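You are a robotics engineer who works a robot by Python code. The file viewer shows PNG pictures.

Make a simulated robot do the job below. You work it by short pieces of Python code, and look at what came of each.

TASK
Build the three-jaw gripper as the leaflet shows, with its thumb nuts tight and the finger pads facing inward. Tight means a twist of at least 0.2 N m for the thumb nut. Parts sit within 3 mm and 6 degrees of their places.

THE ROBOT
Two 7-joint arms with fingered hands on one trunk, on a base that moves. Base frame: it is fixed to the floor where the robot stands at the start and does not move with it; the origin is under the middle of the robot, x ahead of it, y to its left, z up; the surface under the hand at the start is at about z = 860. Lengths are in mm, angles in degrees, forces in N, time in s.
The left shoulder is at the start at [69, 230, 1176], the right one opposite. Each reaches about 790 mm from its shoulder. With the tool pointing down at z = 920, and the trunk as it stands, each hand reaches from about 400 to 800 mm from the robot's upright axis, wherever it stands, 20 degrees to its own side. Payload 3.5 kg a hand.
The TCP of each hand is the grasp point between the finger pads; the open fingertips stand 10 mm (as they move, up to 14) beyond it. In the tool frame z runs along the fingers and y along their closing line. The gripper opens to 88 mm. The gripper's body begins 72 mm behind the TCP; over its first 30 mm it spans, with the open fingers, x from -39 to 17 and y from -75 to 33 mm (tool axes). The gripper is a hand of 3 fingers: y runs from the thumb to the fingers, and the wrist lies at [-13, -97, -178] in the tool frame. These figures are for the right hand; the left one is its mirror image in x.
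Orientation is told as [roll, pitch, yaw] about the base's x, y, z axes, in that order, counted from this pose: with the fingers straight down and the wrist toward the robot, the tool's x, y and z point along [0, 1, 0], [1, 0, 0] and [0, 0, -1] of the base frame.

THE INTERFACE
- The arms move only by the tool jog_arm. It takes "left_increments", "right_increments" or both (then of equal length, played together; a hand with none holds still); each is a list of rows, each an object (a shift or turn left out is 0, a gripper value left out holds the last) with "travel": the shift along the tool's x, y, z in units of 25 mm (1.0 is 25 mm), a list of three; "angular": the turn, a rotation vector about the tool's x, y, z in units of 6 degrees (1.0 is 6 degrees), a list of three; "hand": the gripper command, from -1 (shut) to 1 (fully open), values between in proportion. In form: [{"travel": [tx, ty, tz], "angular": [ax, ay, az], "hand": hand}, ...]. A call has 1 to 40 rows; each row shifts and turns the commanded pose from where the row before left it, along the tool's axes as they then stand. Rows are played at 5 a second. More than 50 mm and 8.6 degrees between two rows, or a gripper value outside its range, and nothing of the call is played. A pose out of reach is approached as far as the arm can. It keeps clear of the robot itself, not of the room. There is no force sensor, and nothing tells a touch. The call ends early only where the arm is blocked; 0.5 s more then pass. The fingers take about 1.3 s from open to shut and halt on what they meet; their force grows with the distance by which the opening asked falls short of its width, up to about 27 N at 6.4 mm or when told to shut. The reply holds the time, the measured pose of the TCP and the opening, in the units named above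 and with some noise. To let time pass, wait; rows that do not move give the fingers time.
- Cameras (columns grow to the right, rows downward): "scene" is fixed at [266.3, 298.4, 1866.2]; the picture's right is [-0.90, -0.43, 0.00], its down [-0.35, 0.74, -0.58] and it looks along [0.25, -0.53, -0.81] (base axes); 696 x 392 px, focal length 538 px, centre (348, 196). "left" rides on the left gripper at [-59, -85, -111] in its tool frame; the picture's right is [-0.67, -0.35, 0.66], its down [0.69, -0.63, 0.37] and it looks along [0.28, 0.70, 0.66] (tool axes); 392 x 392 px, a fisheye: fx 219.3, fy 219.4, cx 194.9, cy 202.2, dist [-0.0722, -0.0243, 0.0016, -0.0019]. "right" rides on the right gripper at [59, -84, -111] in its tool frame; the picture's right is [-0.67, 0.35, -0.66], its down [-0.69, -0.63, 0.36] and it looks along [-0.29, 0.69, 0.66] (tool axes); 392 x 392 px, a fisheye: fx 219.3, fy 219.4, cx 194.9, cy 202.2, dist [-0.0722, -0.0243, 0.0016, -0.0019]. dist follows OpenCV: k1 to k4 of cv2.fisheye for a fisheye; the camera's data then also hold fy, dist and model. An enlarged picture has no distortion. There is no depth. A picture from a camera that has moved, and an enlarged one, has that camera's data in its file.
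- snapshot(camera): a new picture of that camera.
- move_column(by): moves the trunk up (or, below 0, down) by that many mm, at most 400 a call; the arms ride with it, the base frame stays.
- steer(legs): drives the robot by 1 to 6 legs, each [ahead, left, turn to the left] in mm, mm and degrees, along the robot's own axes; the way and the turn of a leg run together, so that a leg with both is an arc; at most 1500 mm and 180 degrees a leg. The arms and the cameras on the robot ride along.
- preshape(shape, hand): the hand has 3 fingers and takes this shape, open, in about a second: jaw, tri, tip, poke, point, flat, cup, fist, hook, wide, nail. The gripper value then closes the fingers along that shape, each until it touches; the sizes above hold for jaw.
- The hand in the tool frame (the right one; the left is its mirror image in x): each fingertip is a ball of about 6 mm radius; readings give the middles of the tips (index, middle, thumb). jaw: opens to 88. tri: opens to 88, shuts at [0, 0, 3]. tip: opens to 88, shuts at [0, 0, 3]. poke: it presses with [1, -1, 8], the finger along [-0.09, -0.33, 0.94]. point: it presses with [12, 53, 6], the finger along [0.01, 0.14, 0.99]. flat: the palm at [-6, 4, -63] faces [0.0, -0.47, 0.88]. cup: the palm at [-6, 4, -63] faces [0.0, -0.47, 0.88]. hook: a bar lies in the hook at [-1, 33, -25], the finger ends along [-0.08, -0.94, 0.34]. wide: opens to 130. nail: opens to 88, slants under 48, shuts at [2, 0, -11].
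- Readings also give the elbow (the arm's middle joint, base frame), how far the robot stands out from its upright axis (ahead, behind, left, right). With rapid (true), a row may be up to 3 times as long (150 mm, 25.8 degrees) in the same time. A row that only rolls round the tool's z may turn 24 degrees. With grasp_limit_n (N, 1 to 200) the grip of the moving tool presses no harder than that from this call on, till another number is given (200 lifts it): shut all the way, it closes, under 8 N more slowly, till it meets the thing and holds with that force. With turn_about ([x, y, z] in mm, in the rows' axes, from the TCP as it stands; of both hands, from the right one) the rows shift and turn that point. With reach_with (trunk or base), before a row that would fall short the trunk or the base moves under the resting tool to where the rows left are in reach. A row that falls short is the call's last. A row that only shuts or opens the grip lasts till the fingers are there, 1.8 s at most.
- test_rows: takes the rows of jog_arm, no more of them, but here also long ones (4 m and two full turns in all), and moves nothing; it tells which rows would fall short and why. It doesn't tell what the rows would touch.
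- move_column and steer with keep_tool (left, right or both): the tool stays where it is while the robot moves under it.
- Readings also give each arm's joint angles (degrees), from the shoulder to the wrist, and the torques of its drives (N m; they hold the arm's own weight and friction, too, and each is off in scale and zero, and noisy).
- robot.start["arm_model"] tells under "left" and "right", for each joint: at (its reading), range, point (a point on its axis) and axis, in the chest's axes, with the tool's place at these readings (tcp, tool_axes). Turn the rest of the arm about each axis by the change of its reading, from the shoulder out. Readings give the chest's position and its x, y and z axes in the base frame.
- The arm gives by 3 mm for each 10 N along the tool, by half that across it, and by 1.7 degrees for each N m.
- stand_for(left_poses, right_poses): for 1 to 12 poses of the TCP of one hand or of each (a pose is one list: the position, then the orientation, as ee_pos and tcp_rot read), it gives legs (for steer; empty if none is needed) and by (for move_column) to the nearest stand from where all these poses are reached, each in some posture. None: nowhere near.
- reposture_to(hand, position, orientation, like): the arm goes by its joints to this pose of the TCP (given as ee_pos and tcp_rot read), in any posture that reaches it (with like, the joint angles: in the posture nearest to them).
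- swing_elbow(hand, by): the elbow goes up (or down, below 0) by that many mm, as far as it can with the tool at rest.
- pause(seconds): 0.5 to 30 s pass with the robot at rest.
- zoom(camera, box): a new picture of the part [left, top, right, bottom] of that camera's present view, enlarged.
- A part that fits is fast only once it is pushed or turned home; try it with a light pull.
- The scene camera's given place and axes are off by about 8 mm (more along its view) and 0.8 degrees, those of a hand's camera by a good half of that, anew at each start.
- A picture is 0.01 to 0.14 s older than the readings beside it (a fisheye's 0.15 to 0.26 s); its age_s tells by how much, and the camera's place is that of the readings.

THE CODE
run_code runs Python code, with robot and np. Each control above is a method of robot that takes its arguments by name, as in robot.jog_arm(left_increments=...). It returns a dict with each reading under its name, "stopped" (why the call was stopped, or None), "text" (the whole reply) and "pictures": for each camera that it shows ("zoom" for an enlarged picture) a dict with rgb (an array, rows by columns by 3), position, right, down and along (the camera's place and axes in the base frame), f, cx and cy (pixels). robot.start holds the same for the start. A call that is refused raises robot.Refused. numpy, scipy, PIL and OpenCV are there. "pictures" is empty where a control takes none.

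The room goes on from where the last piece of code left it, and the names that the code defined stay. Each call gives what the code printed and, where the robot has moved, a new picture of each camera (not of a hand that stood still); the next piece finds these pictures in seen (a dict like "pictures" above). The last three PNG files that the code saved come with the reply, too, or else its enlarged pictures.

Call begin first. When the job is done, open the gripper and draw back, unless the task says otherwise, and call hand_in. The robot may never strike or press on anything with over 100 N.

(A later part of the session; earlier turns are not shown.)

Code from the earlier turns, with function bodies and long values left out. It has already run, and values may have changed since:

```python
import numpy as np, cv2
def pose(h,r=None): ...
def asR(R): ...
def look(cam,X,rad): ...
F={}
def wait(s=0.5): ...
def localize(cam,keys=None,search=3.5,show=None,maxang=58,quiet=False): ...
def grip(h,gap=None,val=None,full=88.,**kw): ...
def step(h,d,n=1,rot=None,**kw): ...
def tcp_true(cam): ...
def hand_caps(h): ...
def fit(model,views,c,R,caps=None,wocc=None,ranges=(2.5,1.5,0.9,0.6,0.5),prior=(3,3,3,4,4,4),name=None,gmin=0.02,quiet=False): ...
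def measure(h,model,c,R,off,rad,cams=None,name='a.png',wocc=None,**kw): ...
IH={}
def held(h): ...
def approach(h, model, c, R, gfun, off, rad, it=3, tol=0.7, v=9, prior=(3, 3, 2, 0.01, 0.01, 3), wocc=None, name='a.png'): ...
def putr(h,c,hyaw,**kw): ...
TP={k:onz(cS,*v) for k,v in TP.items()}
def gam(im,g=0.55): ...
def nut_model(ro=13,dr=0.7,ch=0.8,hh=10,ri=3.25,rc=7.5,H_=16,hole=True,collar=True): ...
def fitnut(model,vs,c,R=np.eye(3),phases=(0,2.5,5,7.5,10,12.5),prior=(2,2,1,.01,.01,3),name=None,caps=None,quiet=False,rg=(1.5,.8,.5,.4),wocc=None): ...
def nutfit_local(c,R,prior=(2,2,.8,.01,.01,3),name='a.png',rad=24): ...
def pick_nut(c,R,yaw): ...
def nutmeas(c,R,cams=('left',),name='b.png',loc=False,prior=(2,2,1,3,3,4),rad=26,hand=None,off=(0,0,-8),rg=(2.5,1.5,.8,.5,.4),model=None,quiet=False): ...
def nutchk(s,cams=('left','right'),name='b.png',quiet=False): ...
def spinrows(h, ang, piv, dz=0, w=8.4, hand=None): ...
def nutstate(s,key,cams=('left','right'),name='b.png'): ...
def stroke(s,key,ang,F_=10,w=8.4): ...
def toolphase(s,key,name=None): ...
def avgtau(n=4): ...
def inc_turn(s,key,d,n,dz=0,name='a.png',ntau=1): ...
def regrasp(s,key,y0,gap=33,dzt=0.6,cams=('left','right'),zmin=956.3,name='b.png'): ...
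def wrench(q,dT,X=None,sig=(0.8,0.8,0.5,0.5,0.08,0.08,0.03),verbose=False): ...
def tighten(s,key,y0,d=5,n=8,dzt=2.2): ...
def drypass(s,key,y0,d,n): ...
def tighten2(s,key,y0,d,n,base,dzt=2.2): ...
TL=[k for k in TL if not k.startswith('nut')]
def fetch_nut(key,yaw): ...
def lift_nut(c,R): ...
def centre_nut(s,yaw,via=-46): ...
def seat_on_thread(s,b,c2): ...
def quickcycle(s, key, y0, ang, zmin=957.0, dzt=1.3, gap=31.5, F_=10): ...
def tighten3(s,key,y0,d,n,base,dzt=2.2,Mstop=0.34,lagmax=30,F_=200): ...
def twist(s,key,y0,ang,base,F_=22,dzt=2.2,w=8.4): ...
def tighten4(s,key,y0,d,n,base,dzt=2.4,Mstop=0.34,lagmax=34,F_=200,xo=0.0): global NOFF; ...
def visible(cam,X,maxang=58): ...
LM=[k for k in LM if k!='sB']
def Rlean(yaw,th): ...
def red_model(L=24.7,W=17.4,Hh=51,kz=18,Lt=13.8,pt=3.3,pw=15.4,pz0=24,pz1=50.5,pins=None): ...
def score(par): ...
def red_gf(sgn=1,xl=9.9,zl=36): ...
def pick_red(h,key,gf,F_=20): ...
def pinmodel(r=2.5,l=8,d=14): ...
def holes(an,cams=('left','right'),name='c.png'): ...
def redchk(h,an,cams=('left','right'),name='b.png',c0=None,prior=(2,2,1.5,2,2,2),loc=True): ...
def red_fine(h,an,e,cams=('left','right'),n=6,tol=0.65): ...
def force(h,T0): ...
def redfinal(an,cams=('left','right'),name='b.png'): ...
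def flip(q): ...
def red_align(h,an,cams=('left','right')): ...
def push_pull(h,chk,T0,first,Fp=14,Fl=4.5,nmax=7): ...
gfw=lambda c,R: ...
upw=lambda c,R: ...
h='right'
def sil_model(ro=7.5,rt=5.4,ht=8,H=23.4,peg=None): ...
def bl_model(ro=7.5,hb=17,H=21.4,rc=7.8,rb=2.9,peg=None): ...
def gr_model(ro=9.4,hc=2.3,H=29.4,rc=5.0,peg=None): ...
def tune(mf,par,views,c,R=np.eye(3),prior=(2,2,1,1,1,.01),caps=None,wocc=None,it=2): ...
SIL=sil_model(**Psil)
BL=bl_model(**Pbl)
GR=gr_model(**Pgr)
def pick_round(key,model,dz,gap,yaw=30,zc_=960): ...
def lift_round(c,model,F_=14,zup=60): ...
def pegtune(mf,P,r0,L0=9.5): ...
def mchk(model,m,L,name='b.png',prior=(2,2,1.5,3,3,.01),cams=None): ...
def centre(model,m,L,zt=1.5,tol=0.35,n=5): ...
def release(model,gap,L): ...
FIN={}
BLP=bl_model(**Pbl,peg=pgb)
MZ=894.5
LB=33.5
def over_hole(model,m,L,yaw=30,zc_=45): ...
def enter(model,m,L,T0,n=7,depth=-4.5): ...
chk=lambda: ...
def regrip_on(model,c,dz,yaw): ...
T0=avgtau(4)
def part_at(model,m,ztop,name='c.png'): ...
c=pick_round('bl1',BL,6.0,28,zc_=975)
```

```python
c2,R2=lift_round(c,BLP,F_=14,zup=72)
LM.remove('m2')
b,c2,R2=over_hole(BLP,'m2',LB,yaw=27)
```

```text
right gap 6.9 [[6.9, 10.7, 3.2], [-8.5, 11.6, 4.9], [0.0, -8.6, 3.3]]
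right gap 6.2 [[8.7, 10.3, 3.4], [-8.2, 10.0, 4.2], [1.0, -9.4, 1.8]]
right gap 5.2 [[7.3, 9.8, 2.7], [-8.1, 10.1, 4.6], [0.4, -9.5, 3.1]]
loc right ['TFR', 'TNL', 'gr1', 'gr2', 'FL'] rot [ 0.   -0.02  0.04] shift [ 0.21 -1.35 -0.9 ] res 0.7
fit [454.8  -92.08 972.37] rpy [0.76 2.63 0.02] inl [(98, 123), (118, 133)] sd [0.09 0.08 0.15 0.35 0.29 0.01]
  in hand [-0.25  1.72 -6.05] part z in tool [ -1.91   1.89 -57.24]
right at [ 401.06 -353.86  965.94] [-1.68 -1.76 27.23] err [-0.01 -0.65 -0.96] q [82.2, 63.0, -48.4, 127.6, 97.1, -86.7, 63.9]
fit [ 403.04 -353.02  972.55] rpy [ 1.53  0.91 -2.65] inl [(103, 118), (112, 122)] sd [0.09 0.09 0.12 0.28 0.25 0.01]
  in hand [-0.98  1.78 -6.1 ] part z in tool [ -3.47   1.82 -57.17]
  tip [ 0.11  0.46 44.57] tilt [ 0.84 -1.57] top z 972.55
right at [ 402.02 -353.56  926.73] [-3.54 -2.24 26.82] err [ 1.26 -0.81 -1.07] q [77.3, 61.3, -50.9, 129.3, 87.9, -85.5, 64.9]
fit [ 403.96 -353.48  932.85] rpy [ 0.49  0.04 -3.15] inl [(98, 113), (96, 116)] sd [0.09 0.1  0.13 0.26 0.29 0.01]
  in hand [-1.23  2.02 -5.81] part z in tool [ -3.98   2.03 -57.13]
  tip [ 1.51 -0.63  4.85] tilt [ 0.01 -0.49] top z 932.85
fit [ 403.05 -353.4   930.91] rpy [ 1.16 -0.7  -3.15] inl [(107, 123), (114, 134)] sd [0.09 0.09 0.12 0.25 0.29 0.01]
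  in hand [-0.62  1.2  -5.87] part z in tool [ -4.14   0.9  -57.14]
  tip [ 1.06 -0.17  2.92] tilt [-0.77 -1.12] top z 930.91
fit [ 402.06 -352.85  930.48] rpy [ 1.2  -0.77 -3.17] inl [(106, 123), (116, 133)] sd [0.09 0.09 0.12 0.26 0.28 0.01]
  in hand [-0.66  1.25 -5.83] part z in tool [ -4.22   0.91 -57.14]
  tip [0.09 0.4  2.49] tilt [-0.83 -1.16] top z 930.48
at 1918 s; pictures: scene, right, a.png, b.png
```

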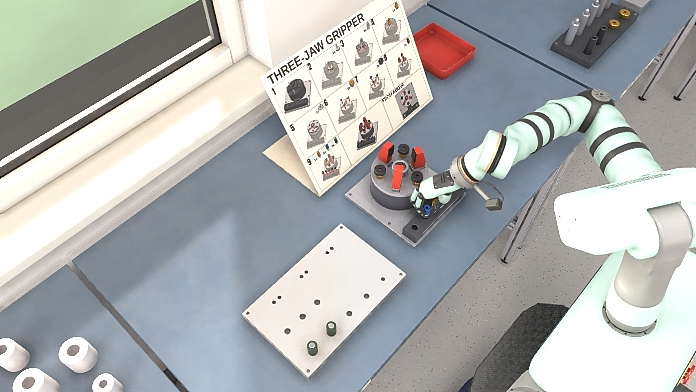

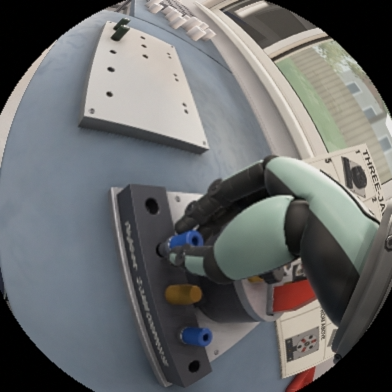

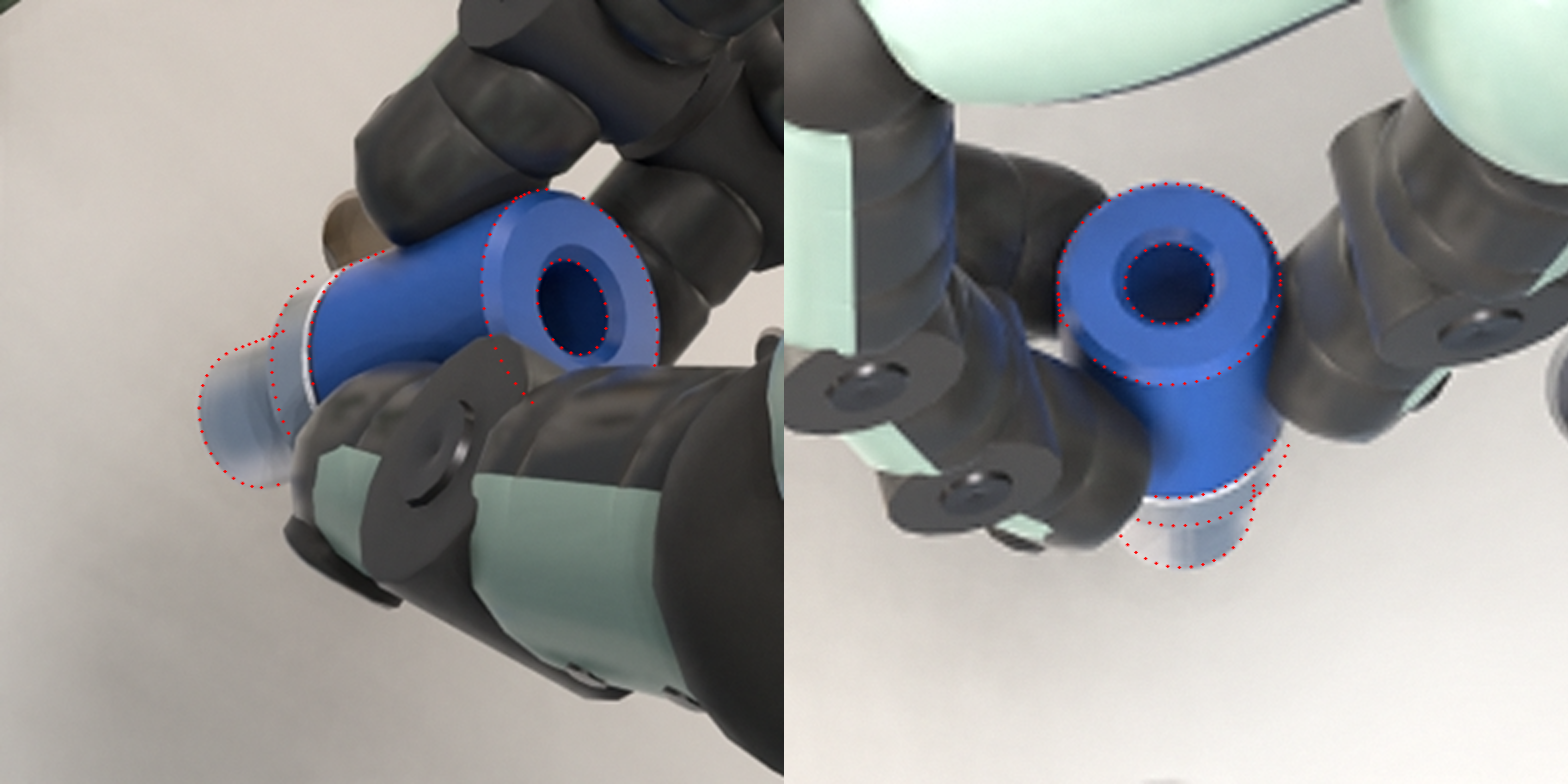

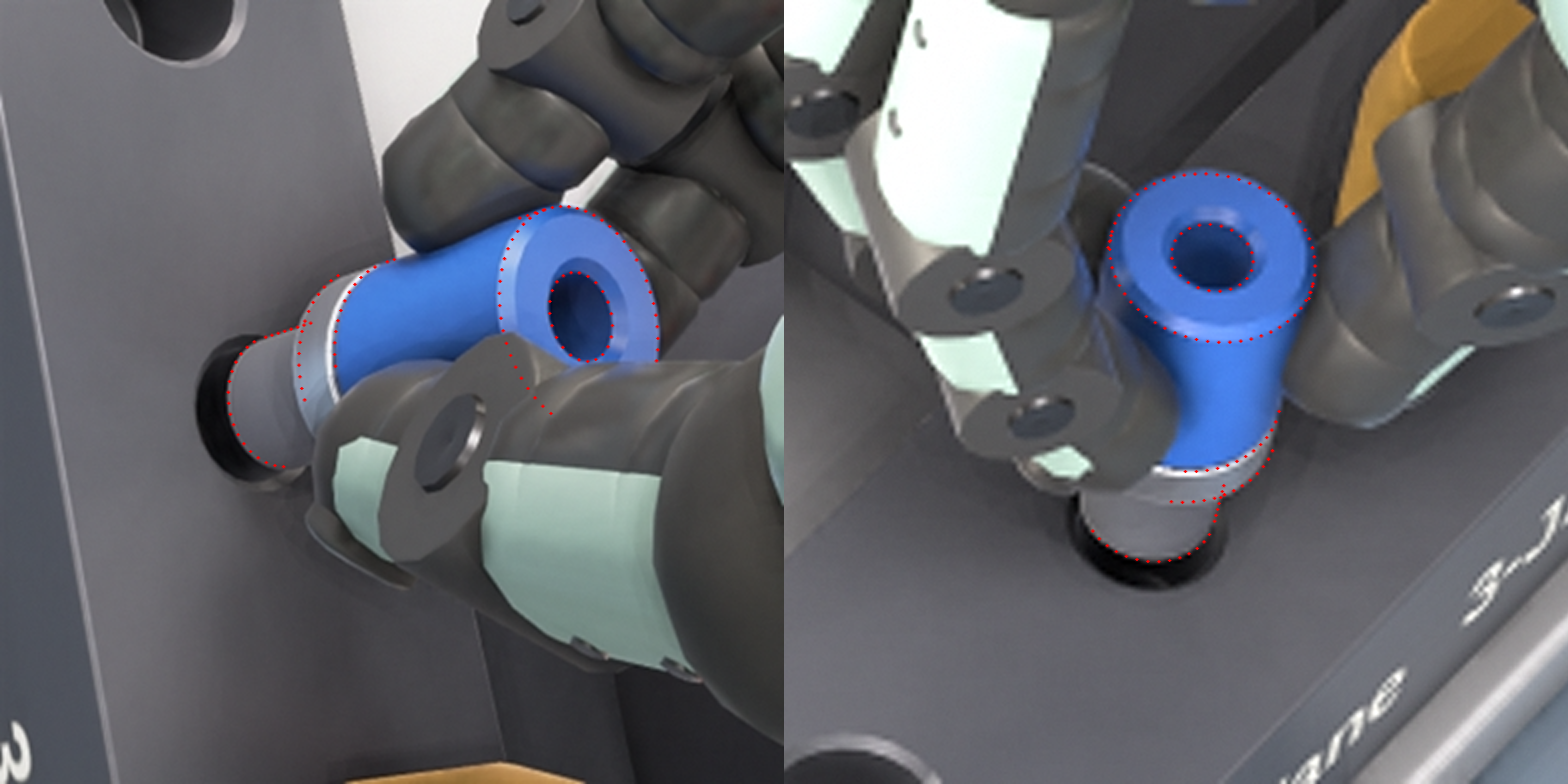

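```python
T0=avgtau(3)
ok,b=enter(BLP,'m2',LB,T0); print(ok,b)
def seat(model,m,L,T0,ztop,Fmax=14,slipmax=3.8,n=10):
    z0=IH[h][0][2]; b,c2,R2=mchk(model,m,L); same=0
    for i in range(n):
        zb=c2[2]; e=(c2+R2@[0,0,-8])[:2]-F[m][:2]
        step(h,(-e[0]*.4,-e[1]*.4,-2),n=2); wait(); b,c2,R2=mchk(model,m,L); f=force(h,T0); print('   force',f.round(1),'slip',(z0-IH[h][0][2]).round(2))
        if np.linalg.norm(R2[:2,2])*57.3>3.5 or f[2]<-Fmax or z0-IH[h][0][2]>slipmax: break
        if c2[2]<ztop+0.35 and zb<ztop+0.35 and f[2]<-Fmax+3: break
    return c2[2],f
if ok: print(seat(BLP,'m2',LB,T0,916.8))
```

```text
fit [ 402.22 -352.75  930.53] rpy [ 1.04 -0.32 -3.17] inl [(101, 123), (115, 132)] sd [0.09 0.09 0.12 0.25 0.29 0.01]
  in hand [-0.66  1.43 -5.9 ] part z in tool [ -4.29   1.35 -57.12]
  tip [-0.01  0.42  2.54] tilt [-0.38 -1.02] top z 930.53
fit [ 402.09 -353.2   927.95] rpy [ 0.98 -0.23 -3.16] inl [(105, 124), (117, 133)] sd [0.09 0.08 0.12 0.25 0.28 0.01]
  in hand [-0.62  1.4  -5.95] part z in tool [ -4.24   1.39 -57.13]
  tip [-0.19 -0.06 -0.04] tilt [-0.29 -0.97] top z 927.95
   force [-0.8 -0.3  0.8]
fit [ 401.89 -353.56  926.98] rpy [ 2.1  -0.37 -3.16] inl [(88, 108), (110, 120)] sd [0.09 0.09 0.12 0.34 0.37 0.01]
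  in hand [-0.77  1.31 -6.1 ] part z in tool [ -5.15   0.81 -57.06]
  tip [-0.27  0.22 -1.  ] tilt [-0.48 -2.08] top z 926.98
   force [-0.3 -0.5 -0.6]
fit [ 402.82 -353.22  925.84] rpy [ 1.42  0.95 -3.13] inl [(86, 103), (106, 118)] sd [0.09 0.09 0.12 0.34 0.44 0.01]
  in hand [-0.88  1.78 -6.51] part z in tool [ -5.17   2.26 -57.02]
  tip [-0.14  0.2  -2.15] tilt [ 0.87 -1.47] top z 925.84
   force [-0.3 -0.1 -0.9]
fit [ 403.81 -352.07  924.74] rpy [-0.52  2.57 -3.21] inl [(77, 94), (86, 91)] sd [0.09 0.11 0.14 0.41 0.56 0.01]
  in hand [-0.97  2.95 -6.77] part z in tool [ -4.31   4.59 -56.95]
  tip [-0.16  0.28 -3.22] tilt [2.6  0.37] top z 924.74
   force [ 0.2  0.  -3.2]
fit [ 403.28 -351.91  923.35] rpy [-0.84  1.31 -3.25] inl [(77, 95), (87, 92)] sd [0.1  0.09 0.13 0.64 0.57 0.01]
  in hand [-1.15  2.51 -7.21] part z in tool [ -3.4    3.61 -57.08]
  tip [ 0.04  0.2  -4.64] tilt [1.36 0.77] top z 923.35
   force [ 0.6  0.4 -2.6]
True [ 0.04  0.2  -4.64]
fit [ 403.31 -351.93  923.34] rpy [-0.89  1.23 -3.25] inl [(72, 95), (86, 92)] sd [0.1  0.09 0.12 0.63 0.55 0.01]
  in hand [-1.17  2.52 -7.2 ] part z in tool [ -3.32   3.57 -57.09]
  tip [ 0.11  0.16 -4.65] tilt [1.28 0.82] top z 923.34
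fit [ 402.15 -352.77  922.63] rpy [ 0.69 -0.24 -3.25] inl [(76, 92), (89, 93)] sd [0.1  0.09 0.13 0.65 0.62 0.01]
  in hand [-1.31  2.17 -7.49] part z in tool [ -4.02   1.62 -57.14]
  tip [-0.13  0.19 -5.37] tilt [-0.28 -0.68] top z 922.63
   force [-2.1 -0.5 -4.4] slip 0.28
fit [ 402.94 -352.39  921.73] rpy [ 0.14  0.64 -3.2 ] inl [(75, 93), (83, 94)] sd [0.1  0.09 0.12 0.64 0.57 0.01]
  in hand [-1.4   2.5  -7.53] part z in tool [ -4.     2.81 -57.09]
  tip [ 0.13  0.28 -6.27] tilt [ 0.63 -0.18] top z 921.73
   force [-1.1 -0.  -6.9] slip 0.32
fit [ 402.84 -352.45  921.5 ] rpy [ 0.1   0.77 -3.21] inl [(76, 93), (86, 95)] sd [0.1  0.09 0.12 0.62 0.57 0.01]
  in hand [-1.39  2.45 -7.71] part z in tool [ -4.03   2.97 -57.08]
  tip [-0.05  0.19 -6.5 ] tilt [ 0.77 -0.14] top z 921.5
   force [-0.7 -0.3 -7.8] slip 0.5
fit [ 402.2  -353.42  920.83] rpy [ 1.51 -0.1  -3.25] inl [(69, 88), (83, 89)] sd [0.09 0.1  0.13 0.64 0.65 0.01]
  in hand [-2.3   1.84 -8.12] part z in tool [ -4.86   1.56 -57.07]
  tip [-0.14  0.02 -7.16] tilt [-0.18 -1.5 ] top z 920.83
   force [-2.  -0.6 -9.1] slip 0.91
fit [ 402.14 -352.73  917.94] rpy [ 0.97 -0.71 -3.25] inl [(70, 93), (88, 93)] sd [0.1  0.1  0.13 0.66 0.62 0.01]
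  in hand [-2.06  1.58 -8.36] part z in tool [ -4.04   1.13 -57.15]
  tip [  0.14   0.37 -10.05] tilt [-0.76 -0.93] top z 917.94
   force [-0.3  0.2 -8.1] slip 1.14
fit [ 402.35 -352.7   916.73] rpy [ 1.19  0.24 -3.17] inl [(78, 92), (83, 96)] sd [0.1  0.11 0.13 0.73 0.67 0.01]
  in hand [-1.95  1.65 -8.52] part z in tool [ -4.69   1.88 -57.08]
  tip [ -0.2    0.57 -11.26] tilt [ 0.17 -1.2 ] top z 916.73
   force [-0.8 -0.  -9. ] slip 1.31
fit [ 402.32 -352.59  916.69] rpy [ 0.54 -0.09 -3.25] inl [(76, 85), (90, 93)] sd [0.1  0.1  0.13 0.69 0.63 0.01]
  in hand [-2.04  1.72 -8.93] part z in tool [ -4.12   2.05 -57.12]
  tip [ -0.06   0.29 -11.31] tilt [-0.12 -0.54] top z 916.69
   force [ -3.5   0.7 -12.1] slip 1.72
(np.float64(916.6900605269158), array([ -3.51,   0.74, -12.08]))
at 1935 s; pictures: scene, right, b.png
```

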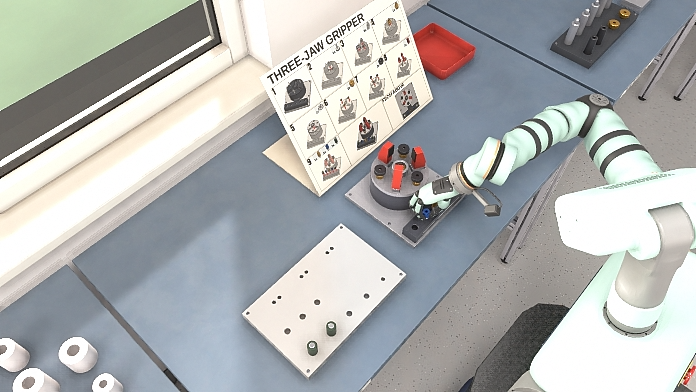

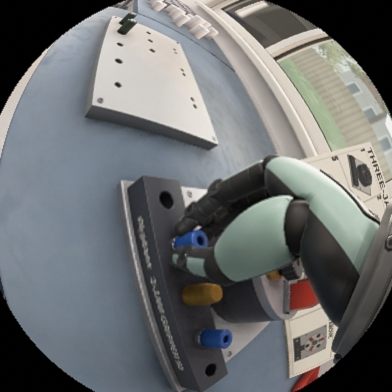

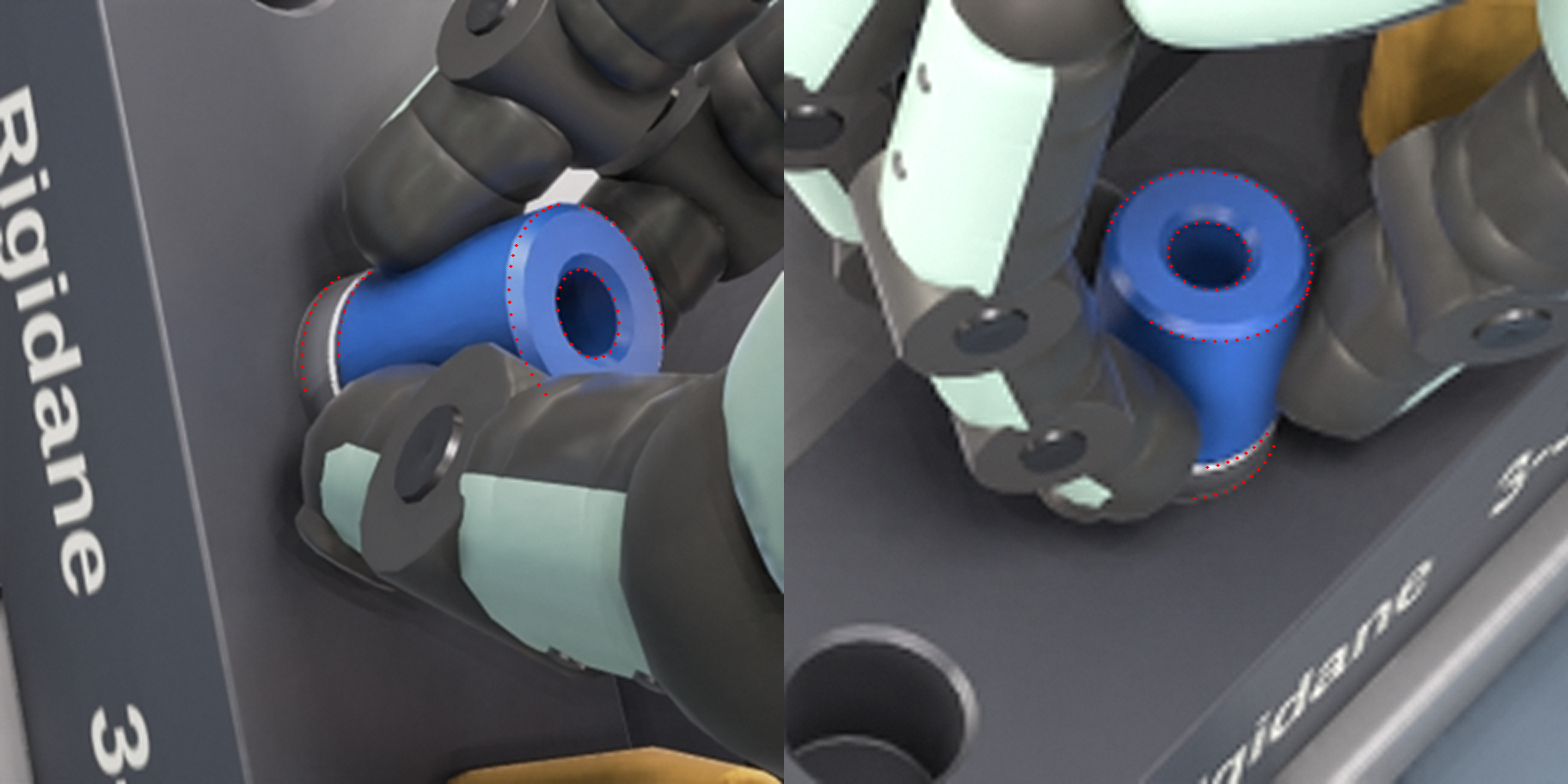

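```python
def pull(model,m,L,T0,Fl=4.0,back=9):
    z1=mchk(model,m,L)[1][2]; f=force(h,T0)
    for i in range(9):
        step(h,(0,0,3 if f[2]<-5 else 1.6),n=2); wait(); f=force(h,T0); print('   force',f.round(1))
        if f[2]>Fl: break
        if f[2]>-1 and mchk(model,m,L)[1][2]-z1>1.5: break
    z2=mchk(model,m,L)[1][2]; print('PULL %.1f N rose %.2f'%(f[2],z2-z1))
    step(h,(0,0,-back),n=3); wait(); print('back',force(h,T0).round(1)); z3=mchk(model,m,L)[1][2]; step(h,(0,0,back-3.5),n=2)
    return f[2],z2-z1,z3
print(pull(BLP,'m2',LB,T0,back=8))
FIN['m2']=release(BL,21,21)
```

```text
fit [ 402.33 -352.62  916.71] rpy [ 0.25 -0.65 -3.25] inl [(74, 84), (88, 92)] sd [0.1  0.09 0.12 0.67 0.58 0.01]
  in hand [-2.08  1.72 -8.96] part z in tool [ -3.59   1.7  -57.16]
  tip [  0.28   0.07 -11.28] tilt [-0.67 -0.22] top z 916.71
   force [-3.   0.9 -8.6]
   force [-0.  -0.3 -4.2]
   force [-1.   0.4 -2.4]
   force [0.6 0.3 0.4]
fit [ 402.28 -352.56  916.76] rpy [ 0.1  -0.19 -3.2 ] inl [(83, 97), (91, 99)] sd [0.1  0.11 0.13 0.59 0.57 0.01]
  in hand [-0.88  1.65 -6.98] part z in tool [ -3.58   2.03 -57.15]
  tip [ -0.06   0.06 -11.24] tilt [-0.19 -0.09] top z 916.76
   force [1.  0.6 3.4]
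fit [ 402.51 -352.55  916.65] rpy [ 0.13 -0.25 -3.17] inl [(60, 73), (82, 88)] sd [0.1  0.11 0.14 0.6  0.56 0.01]
  in hand [-1.32  2.   -6.18] part z in tool [ -3.53   1.94 -57.16]
  tip [  0.22   0.08 -11.35] tilt [-0.26 -0.11] top z 916.65
   force [ 1.1 -0.3  7.5]
fit [ 403.11 -352.82  916.83] rpy [ 0.92  1.13 -3.17] inl [(62, 74), (84, 89)] sd [0.1  0.11 0.15 0.63 0.58 0.01]
  in hand [-1.29  2.05 -5.61] part z in tool [ -4.83   2.6  -57.04]
  tip [  0.03   0.32 -11.16] tilt [ 1.08 -0.98] top z 916.83
PULL 7.5 N rose 0.12
back [-0.1  0.8 -5.9]
fit [ 402.55 -352.27  916.77] rpy [ 0.49  0.47 -3.18] inl [(81, 97), (92, 97)] sd [0.1  0.09 0.13 0.73 0.67 0.01]
  in hand [-1.33  1.91 -8.01] part z in tool [ -4.19   2.45 -57.09]
  tip [ -0.16   0.6  -11.23] tilt [ 0.44 -0.51] top z 916.77
(np.float64(7.453407850233911), np.float64(0.11876266396780011), np.float64(916.769564714412))
right gap 20.5 [[8.3, 17.6, 1.8], [-8.4, 18.6, 3.9], [0.2, -17.4, 3.2]]
fit [ 402.05 -352.11  916.99] rpy [-0.61 -0.93  0.  ] inl [(173, 177), (161, 180)] sd [0.08 0.07 0.12 0.36 0.37 0.01]
at 1948 s; pictures: scene, right, b.png, c.png
```

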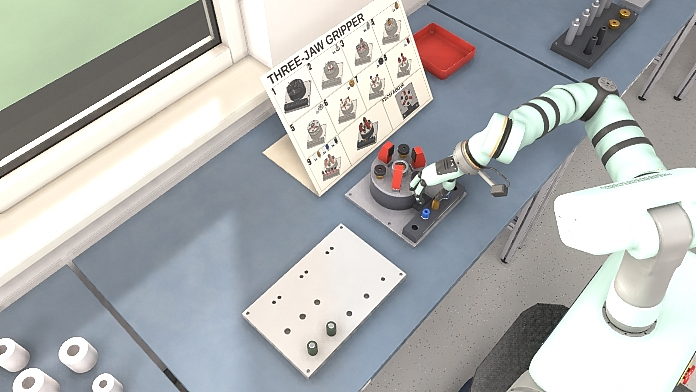

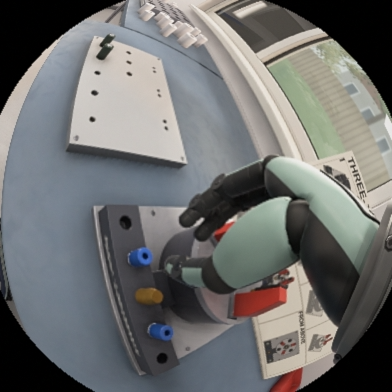

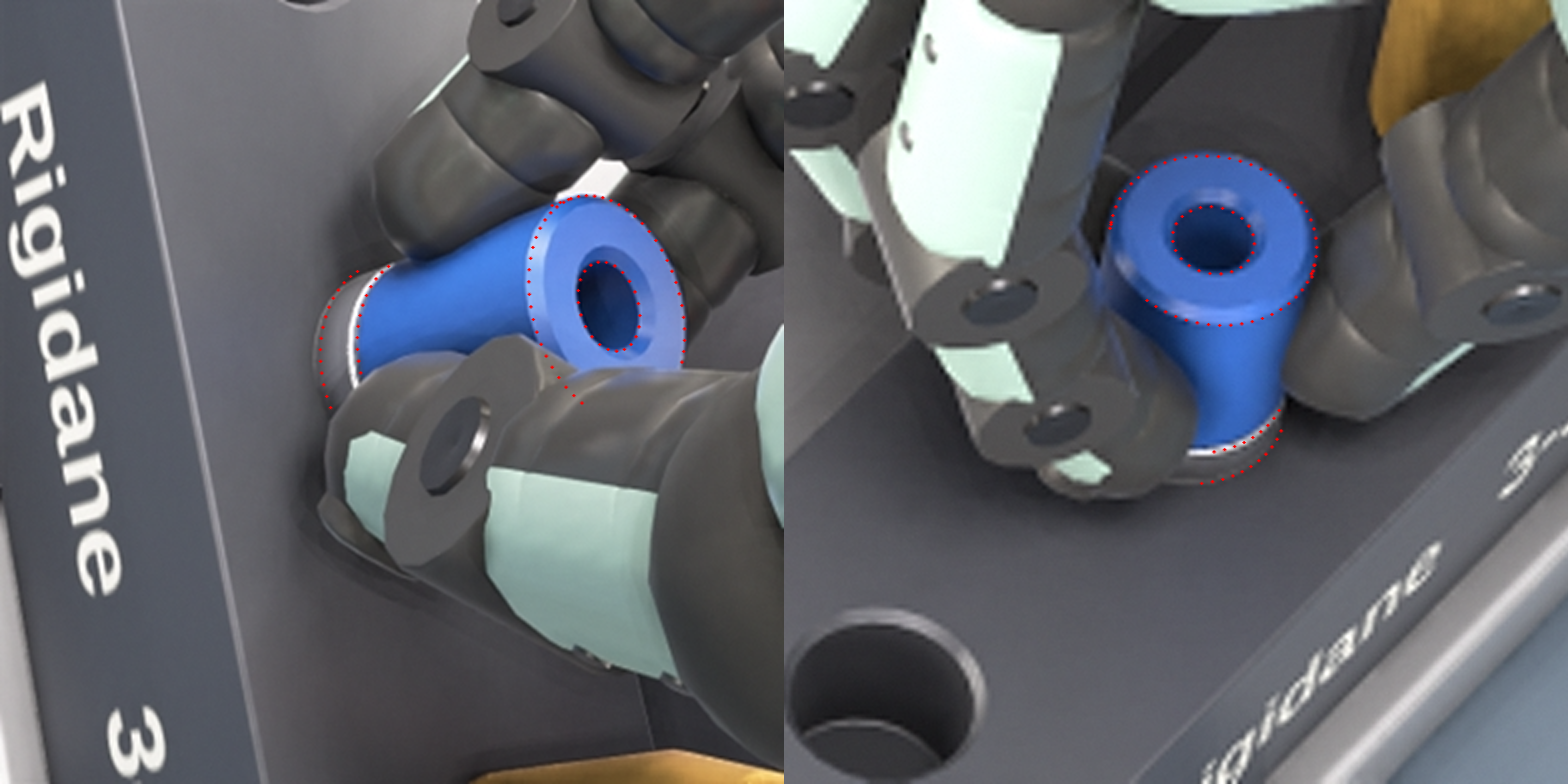

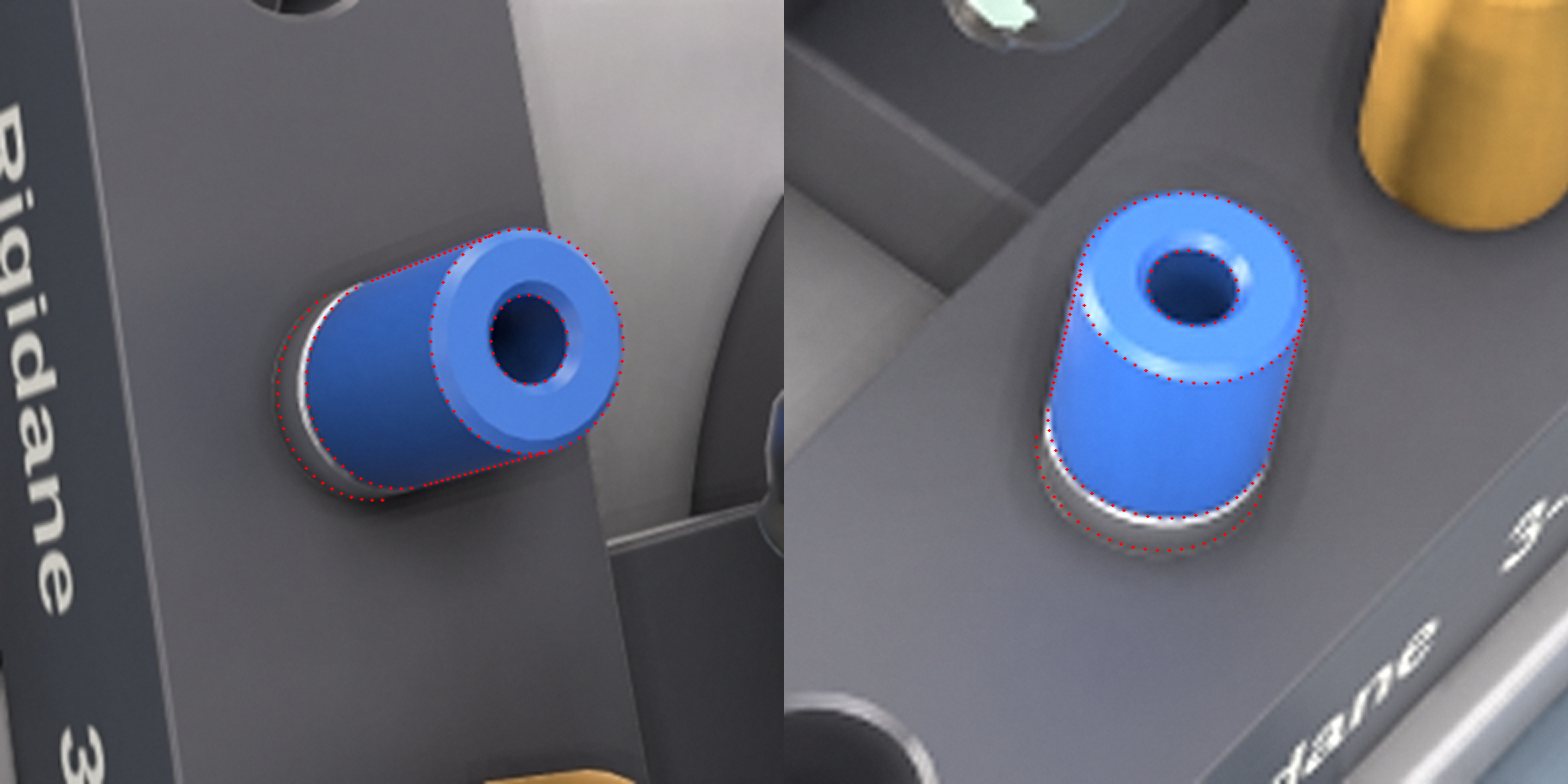

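```python
TL.remove('gr2'); TP['gr2']=np.array([467.8,-43.73,907.95]); TP['gr1']=np.array([481.85,4.3,907.9])
step(h,(0,0,10))
c=pick_round('gr2',GR,9.0,31,zc_=980)
```

```text
right gap 29.2 [[8.1, 21.9, 2.7], [-7.3, 22.2, 3.3], [-0.1, -21.5, 2.8]]
right at [467.2  -42.73 980.34] [-0.36  0.3  29.94] err [-0.6   1.    0.34] q [109.6, 8.0, -62.4, 82.4, 90.0, -91.5, 78.2]
right at [468.16 -43.28 934.2 ] [ 0.22 -0.22 30.37] err [ 0.36  0.45 -1.75] q [104.2, 7.3, -65.6, 84.1, 83.2, -87.3, 77.8]
loc right ['TFR', 'TNL', 'gr1'] rot [ 0.02  0.   -0.03] shift [-1.1  -0.36  0.56] res 0.66
fit [467.6  -43.16 908.57] rpy [ 0.  0. -0.] inl [(145, 189)] sd [0.37 0.05 0.5  0.01 0.01 0.01]
  approach err [ -0.36   0.53 -13.74]
  approach err [-0.95  0.62  1.  ]
  approach err [-1.24 -0.13  0.96]
  part [466.25 -43.88 910.13] [-0.  0.  0.] [(152, 174)]
  approach err [ -1.24  -0.13 -20.04]
  approach err [ 0.42 -0.06 -0.76]
  part [466.55 -42.59 910.26] [-0.  0.  0.] [(155, 200)]
in tool [-0.24  1.35 -8.24]
at 1957 s; pictures: scene, right, a.png
```

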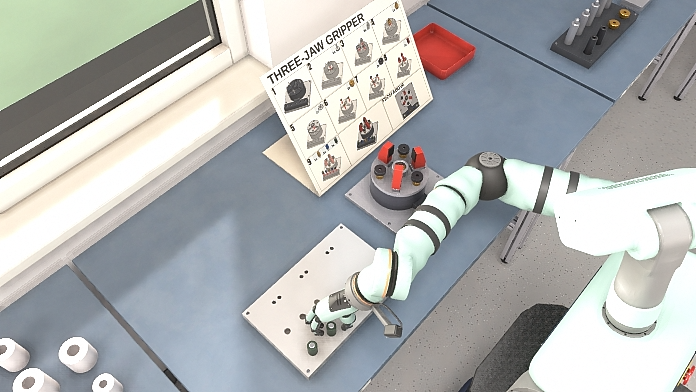

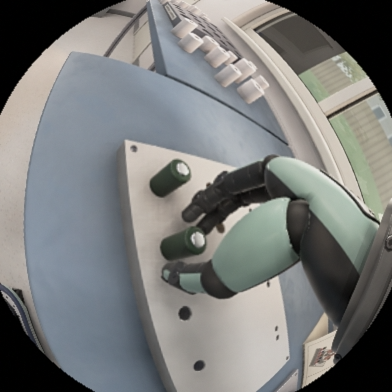

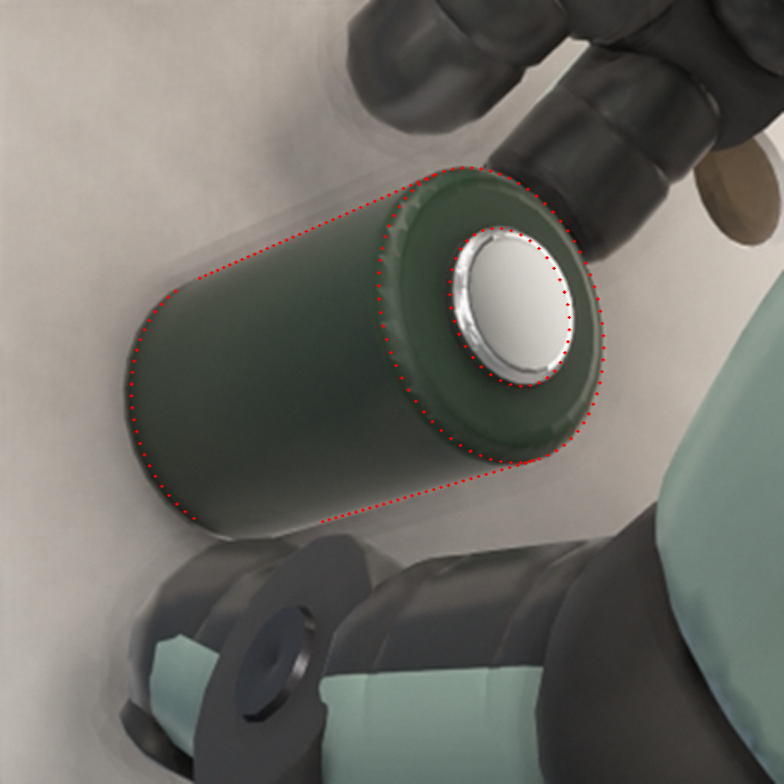

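```python
KK=TL+[k for k in LM if k not in TL]
localize(h,keys=KK); localize('scene',keys=KK)
vw=[look(k,TP['gr2']-[0,0,13],24) for k in (h,'scene')]
Pgr=tune(gr_model,dict(ro=(9.4,.1),hc=(2.2,.25),H=(30,.3),rc=(5,.12)),vw,TP['gr2'],caps=hand_caps(h))
GR=gr_model(**Pgr)
c,R=fit(GR,vw,TP['gr2'],np.eye(3),caps=hand_caps(h),prior=(2,2,1.5,1,1,.01),name='a.png')
p,Rt=tcp_true(h); print('in tool',Rt.T@(c-p))
```

```text
loc right ['TNL', 'gr1'] rot [ 0.02  0.   -0.02] shift [-0.12 -0.62 -0.33] res 0.76
loc scene ['TFL', 'TFR', 'gr1', 'FL', 'NL', 'NR'] rot [-0.02  0.01  0.03] shift [-0.07  0.26  0.14] res 0.08
{'ro': 9.35, 'hc': 2.25, 'H': 30.56, 'rc': 5.01} 0.934 [467.66 -43.3  908.91] [ 0.2  -0.09]
fit [467.65 -43.3  908.92] rpy [0.08 0.19 0.  ] inl [(198, 207), (201, 220)] sd [0.08 0.06 0.11 0.21 0.23 0.01]
in tool [-0.93  2.35 -7.23]
at 1957 s; pictures: a.png
```

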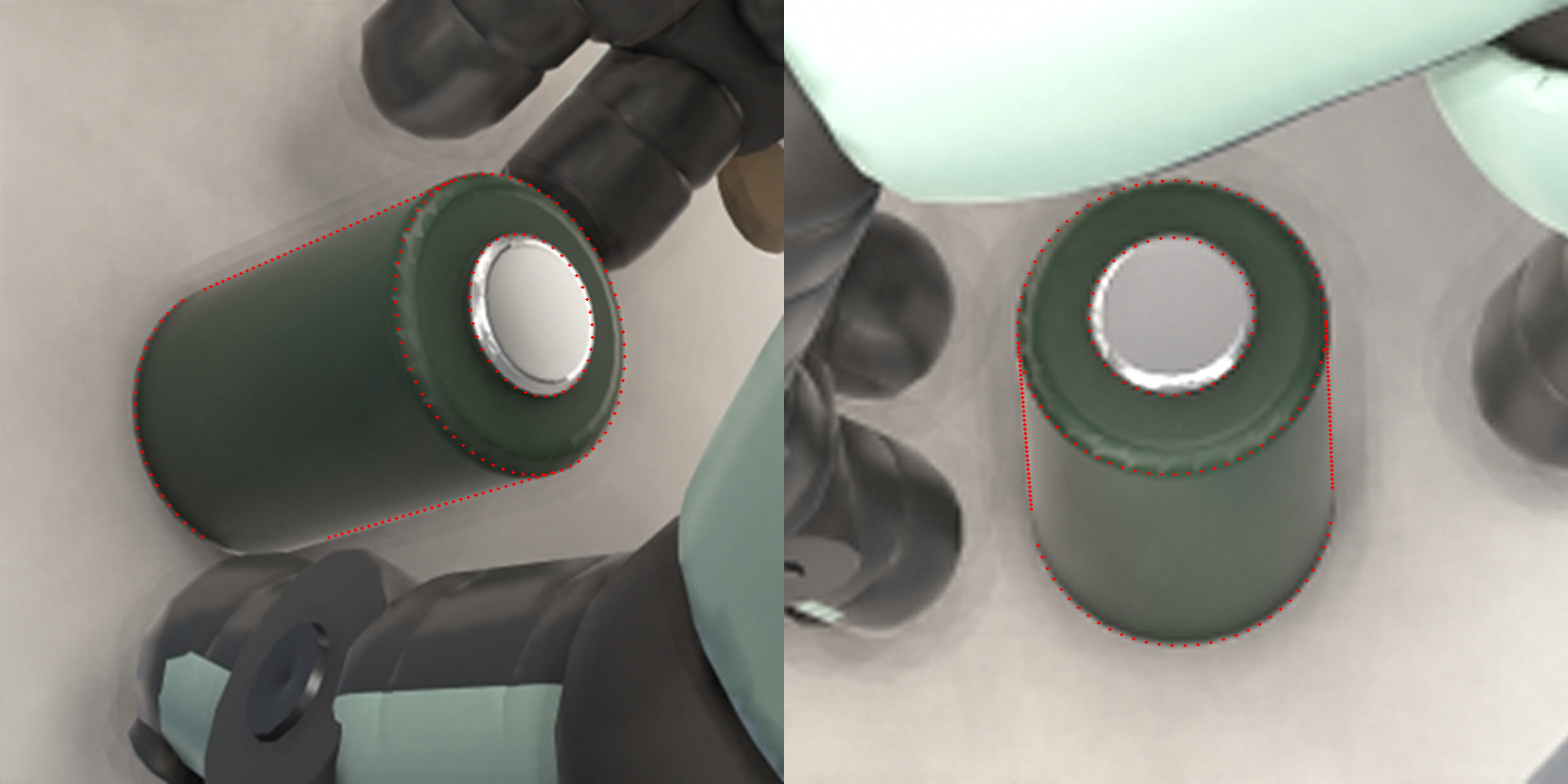

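```python
TP['gr1']=np.array([481.7,4.7,908.9])
gf=lambda c,R:(c+np.array([0,0,-11.0])-asR(30)@np.array([0.1,1.0,0]),asR(30))
c,_=approach(h,GR,c,np.eye(3),gf,(0,0,-12),24,it=2,prior=(2,2,.5,.01,.01,.01),tol=0.9)
c2,R2=lift_round(c,GR,F_=14,zup=75)
pgg=pegtune(gr_model,Pgr,6.2,L0=11.5)
GRP=gr_model(**Pgr,peg=pgg)
c,R=held(h); c2,R2=measure(h,GRP,c,R,(0,0,-21),27,name='a.png',prior=(2,2,1.5,3,3,.01))
```

```text
approach err [ 1.69 -0.25 -3.76]
  approach err [ 1.87 -0.43 -0.68]
  approach err [-0.58  0.55  0.33]
  part [468.53 -44.32 909.45] [0. 0. 0.] [(200, 210)]
right gap 12.2 [[7.2, 10.1, 3.4], [-6.8, 12.3, 3.0], [0.2, -12.8, 1.3]]
right gap 11.8 [[7.2, 10.1, 3.4], [-6.8, 12.3, 3.0], [-1.2, -13.2, 2.1]]
right gap 11.8 [[7.2, 10.1, 3.4], [-6.8, 12.3, 3.0], [-1.2, -13.2, 2.1]]
loc right ['TFR', 'TNL', 'gr1'] rot [ 0.07 -0.01  0.01] shift [ 1.16  0.91 -0.69] res 0.43
fit [467.96 -44.43 985.21] rpy [-0.81  0.78 -0.01] inl [(154, 173), (147, 156)] sd [0.08 0.06 0.12 0.22 0.23 0.01]
  in hand [  0.11   0.67 -11.69] part z in tool [ -0.01   1.07 -57.29]
5.8 [0.88, 0.87, 0.87, 0.86, 0.86, 0.89, 0.91, 0.9, 0.89, 0.86, 0.85]
6.0 [0.87, 0.86, 0.86, 0.85, 0.87, 0.9, 0.92, 0.89, 0.86, 0.84, 0.83]
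6.2 [0.86, 0.85, 0.85, 0.86, 0.91, 0.92, 0.9, 0.87, 0.85, 0.83, 0.83]
6.4 [0.86, 0.84, 0.87, 0.93, 0.91, 0.92, 0.85, 0.82, 0.81, 0.81, 0.81]
6.6 [0.84, 0.88, 0.89, 0.91, 0.92, 0.83, 0.82, 0.81, 0.81, 0.8, 0.8]
0.9281914893617021 6.4 10.5
fit [467.97 -44.48 985.19] rpy [-0.7   0.89 -0.  ] inl [(174, 201), (166, 175)] sd [0.08 0.07 0.12 0.19 0.19 0.01]
  in hand [  0.06   0.65 -11.67] part z in tool [ -0.16   1.11 -57.29]
at 1964 s; pictures: scene, right, a.png
```

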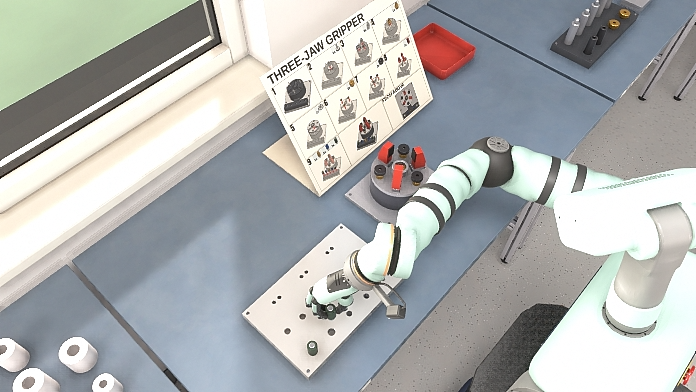

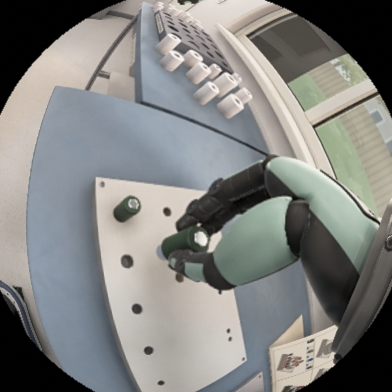

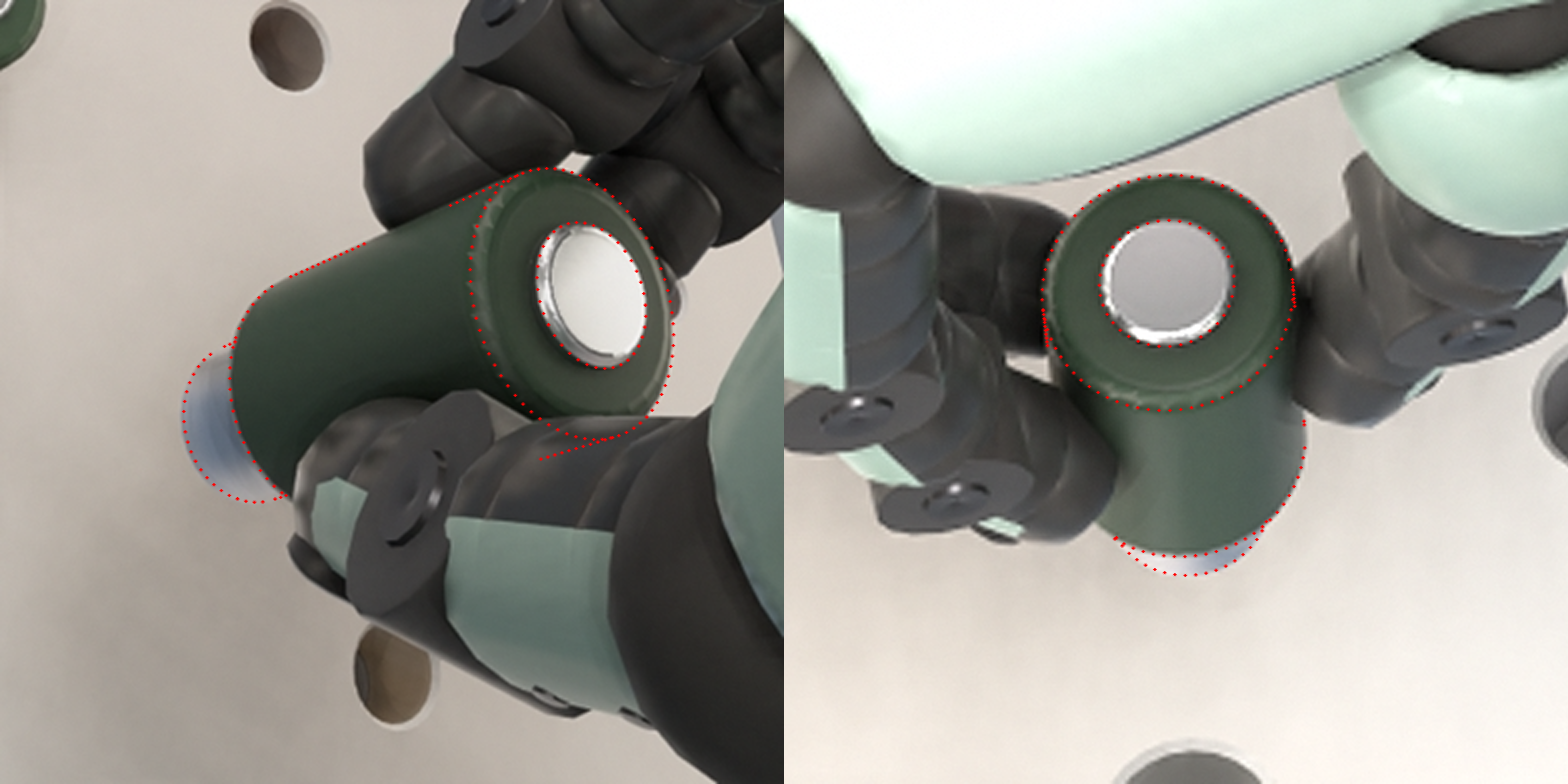

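```python
LG=42.0
GRP=gr_model(**Pgr,peg=(6.3,11.0,0))
s=np.r_[F['m5'][:2],MZ]
putr(h,(s[0],s[1],MZ+LG+45),27,it=1); wait(); localize(h); localize('scene')
LM.remove('m5')
mchk(GRP,'m5',LG)
putr(h,(s[0],s[1],MZ+LG+6),27,loc=True,it=1); wait(); localize(h); localize('scene')
b,c2,R2=centre(GRP,'m5',LG,zt=1.8,tol=0.45,n=6)
```

```text
right at [ 372.64 -454.03  969.69] [ 0.14 -1.02 27.14] err [-0.03 -0.33 -0.13] q [67.9, 81.8, -36.2, 126.7, 109.0, -76.4, 41.1]
loc right ['NL', 'NR', 'm1', 'm5', 'TNR'] rot [ 0.02 -0.06 -0.01] shift [ 0.19 -0.04  0.69] res 0.11
loc scene ['FL', 'NL', 'NR', 'm1', 'm5', 'TFR', 'TNR', 'TFL'] rot [-0.03  0.    0.02] shift [-0.01  0.51 -0.15] res 0.09
fit [ 373.66 -454.3   981.8 ] rpy [ 0.78 -0.07 -3.19] inl [(154, 177), (187, 199)] sd [0.07 0.07 0.08 0.21 0.19 0.01]
  in hand [ -0.48   0.65 -11.3 ] part z in tool [ -0.51   0.61 -57.29]
  tip [ 0.73 -0.31 45.3 ] tilt [-0.11 -0.78] top z 981.8
right at [ 371.14 -452.65  931.1 ] [-0.7  -0.53 26.79] err [-1.22  0.67 -0.09] q [63.2, 80.1, -38.1, 128.6, 100.8, -73.4, 41.9]
loc right ['NL', 'm1'] rot [ 0.   -0.01  0.01] shift [ 0.34 -0.21 -0.06] res 0.04
loc scene ['FL', 'NL', 'NR', 'm1', 'TFR', 'TNR', 'TFL'] rot [-0.03  0.01  0.02] shift [ 0.07  0.55 -0.1 ] res 0.09
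fit [ 372.16 -452.7   942.13] rpy [-0.13  0.3  -3.56] inl [(155, 176), (167, 196)] sd [0.07 0.07 0.09 0.18 0.18 0.01]
  in hand [ -0.7    0.91 -11.07] part z in tool [ -0.73   0.85 -57.29]
  tip [-1.08  0.63  5.63] tilt [0.3  0.11] top z 942.13
fit [ 373.7  -453.31  939.69] rpy [-0.16  0.34 -3.54] inl [(166, 177), (170, 196)] sd [0.07 0.07 0.09 0.18 0.17 0.01]
  in hand [ -0.52   0.65 -11.38] part z in tool [ -0.67   0.87 -57.29]
  tip [0.43 0.   3.19] tilt [0.35 0.13] top z 939.69
fit [ 372.81 -453.23  938.87] rpy [-0.24  0.27 -3.51] inl [(166, 179), (171, 196)] sd [0.07 0.07 0.09 0.19 0.17 0.01]
  in hand [ -0.43   0.59 -11.43] part z in tool [ -0.63   0.81 -57.29]
  tip [-0.41  0.03  2.37] tilt [0.28 0.22] top z 938.87
at 1974 s; pictures: scene, right, b.png
```

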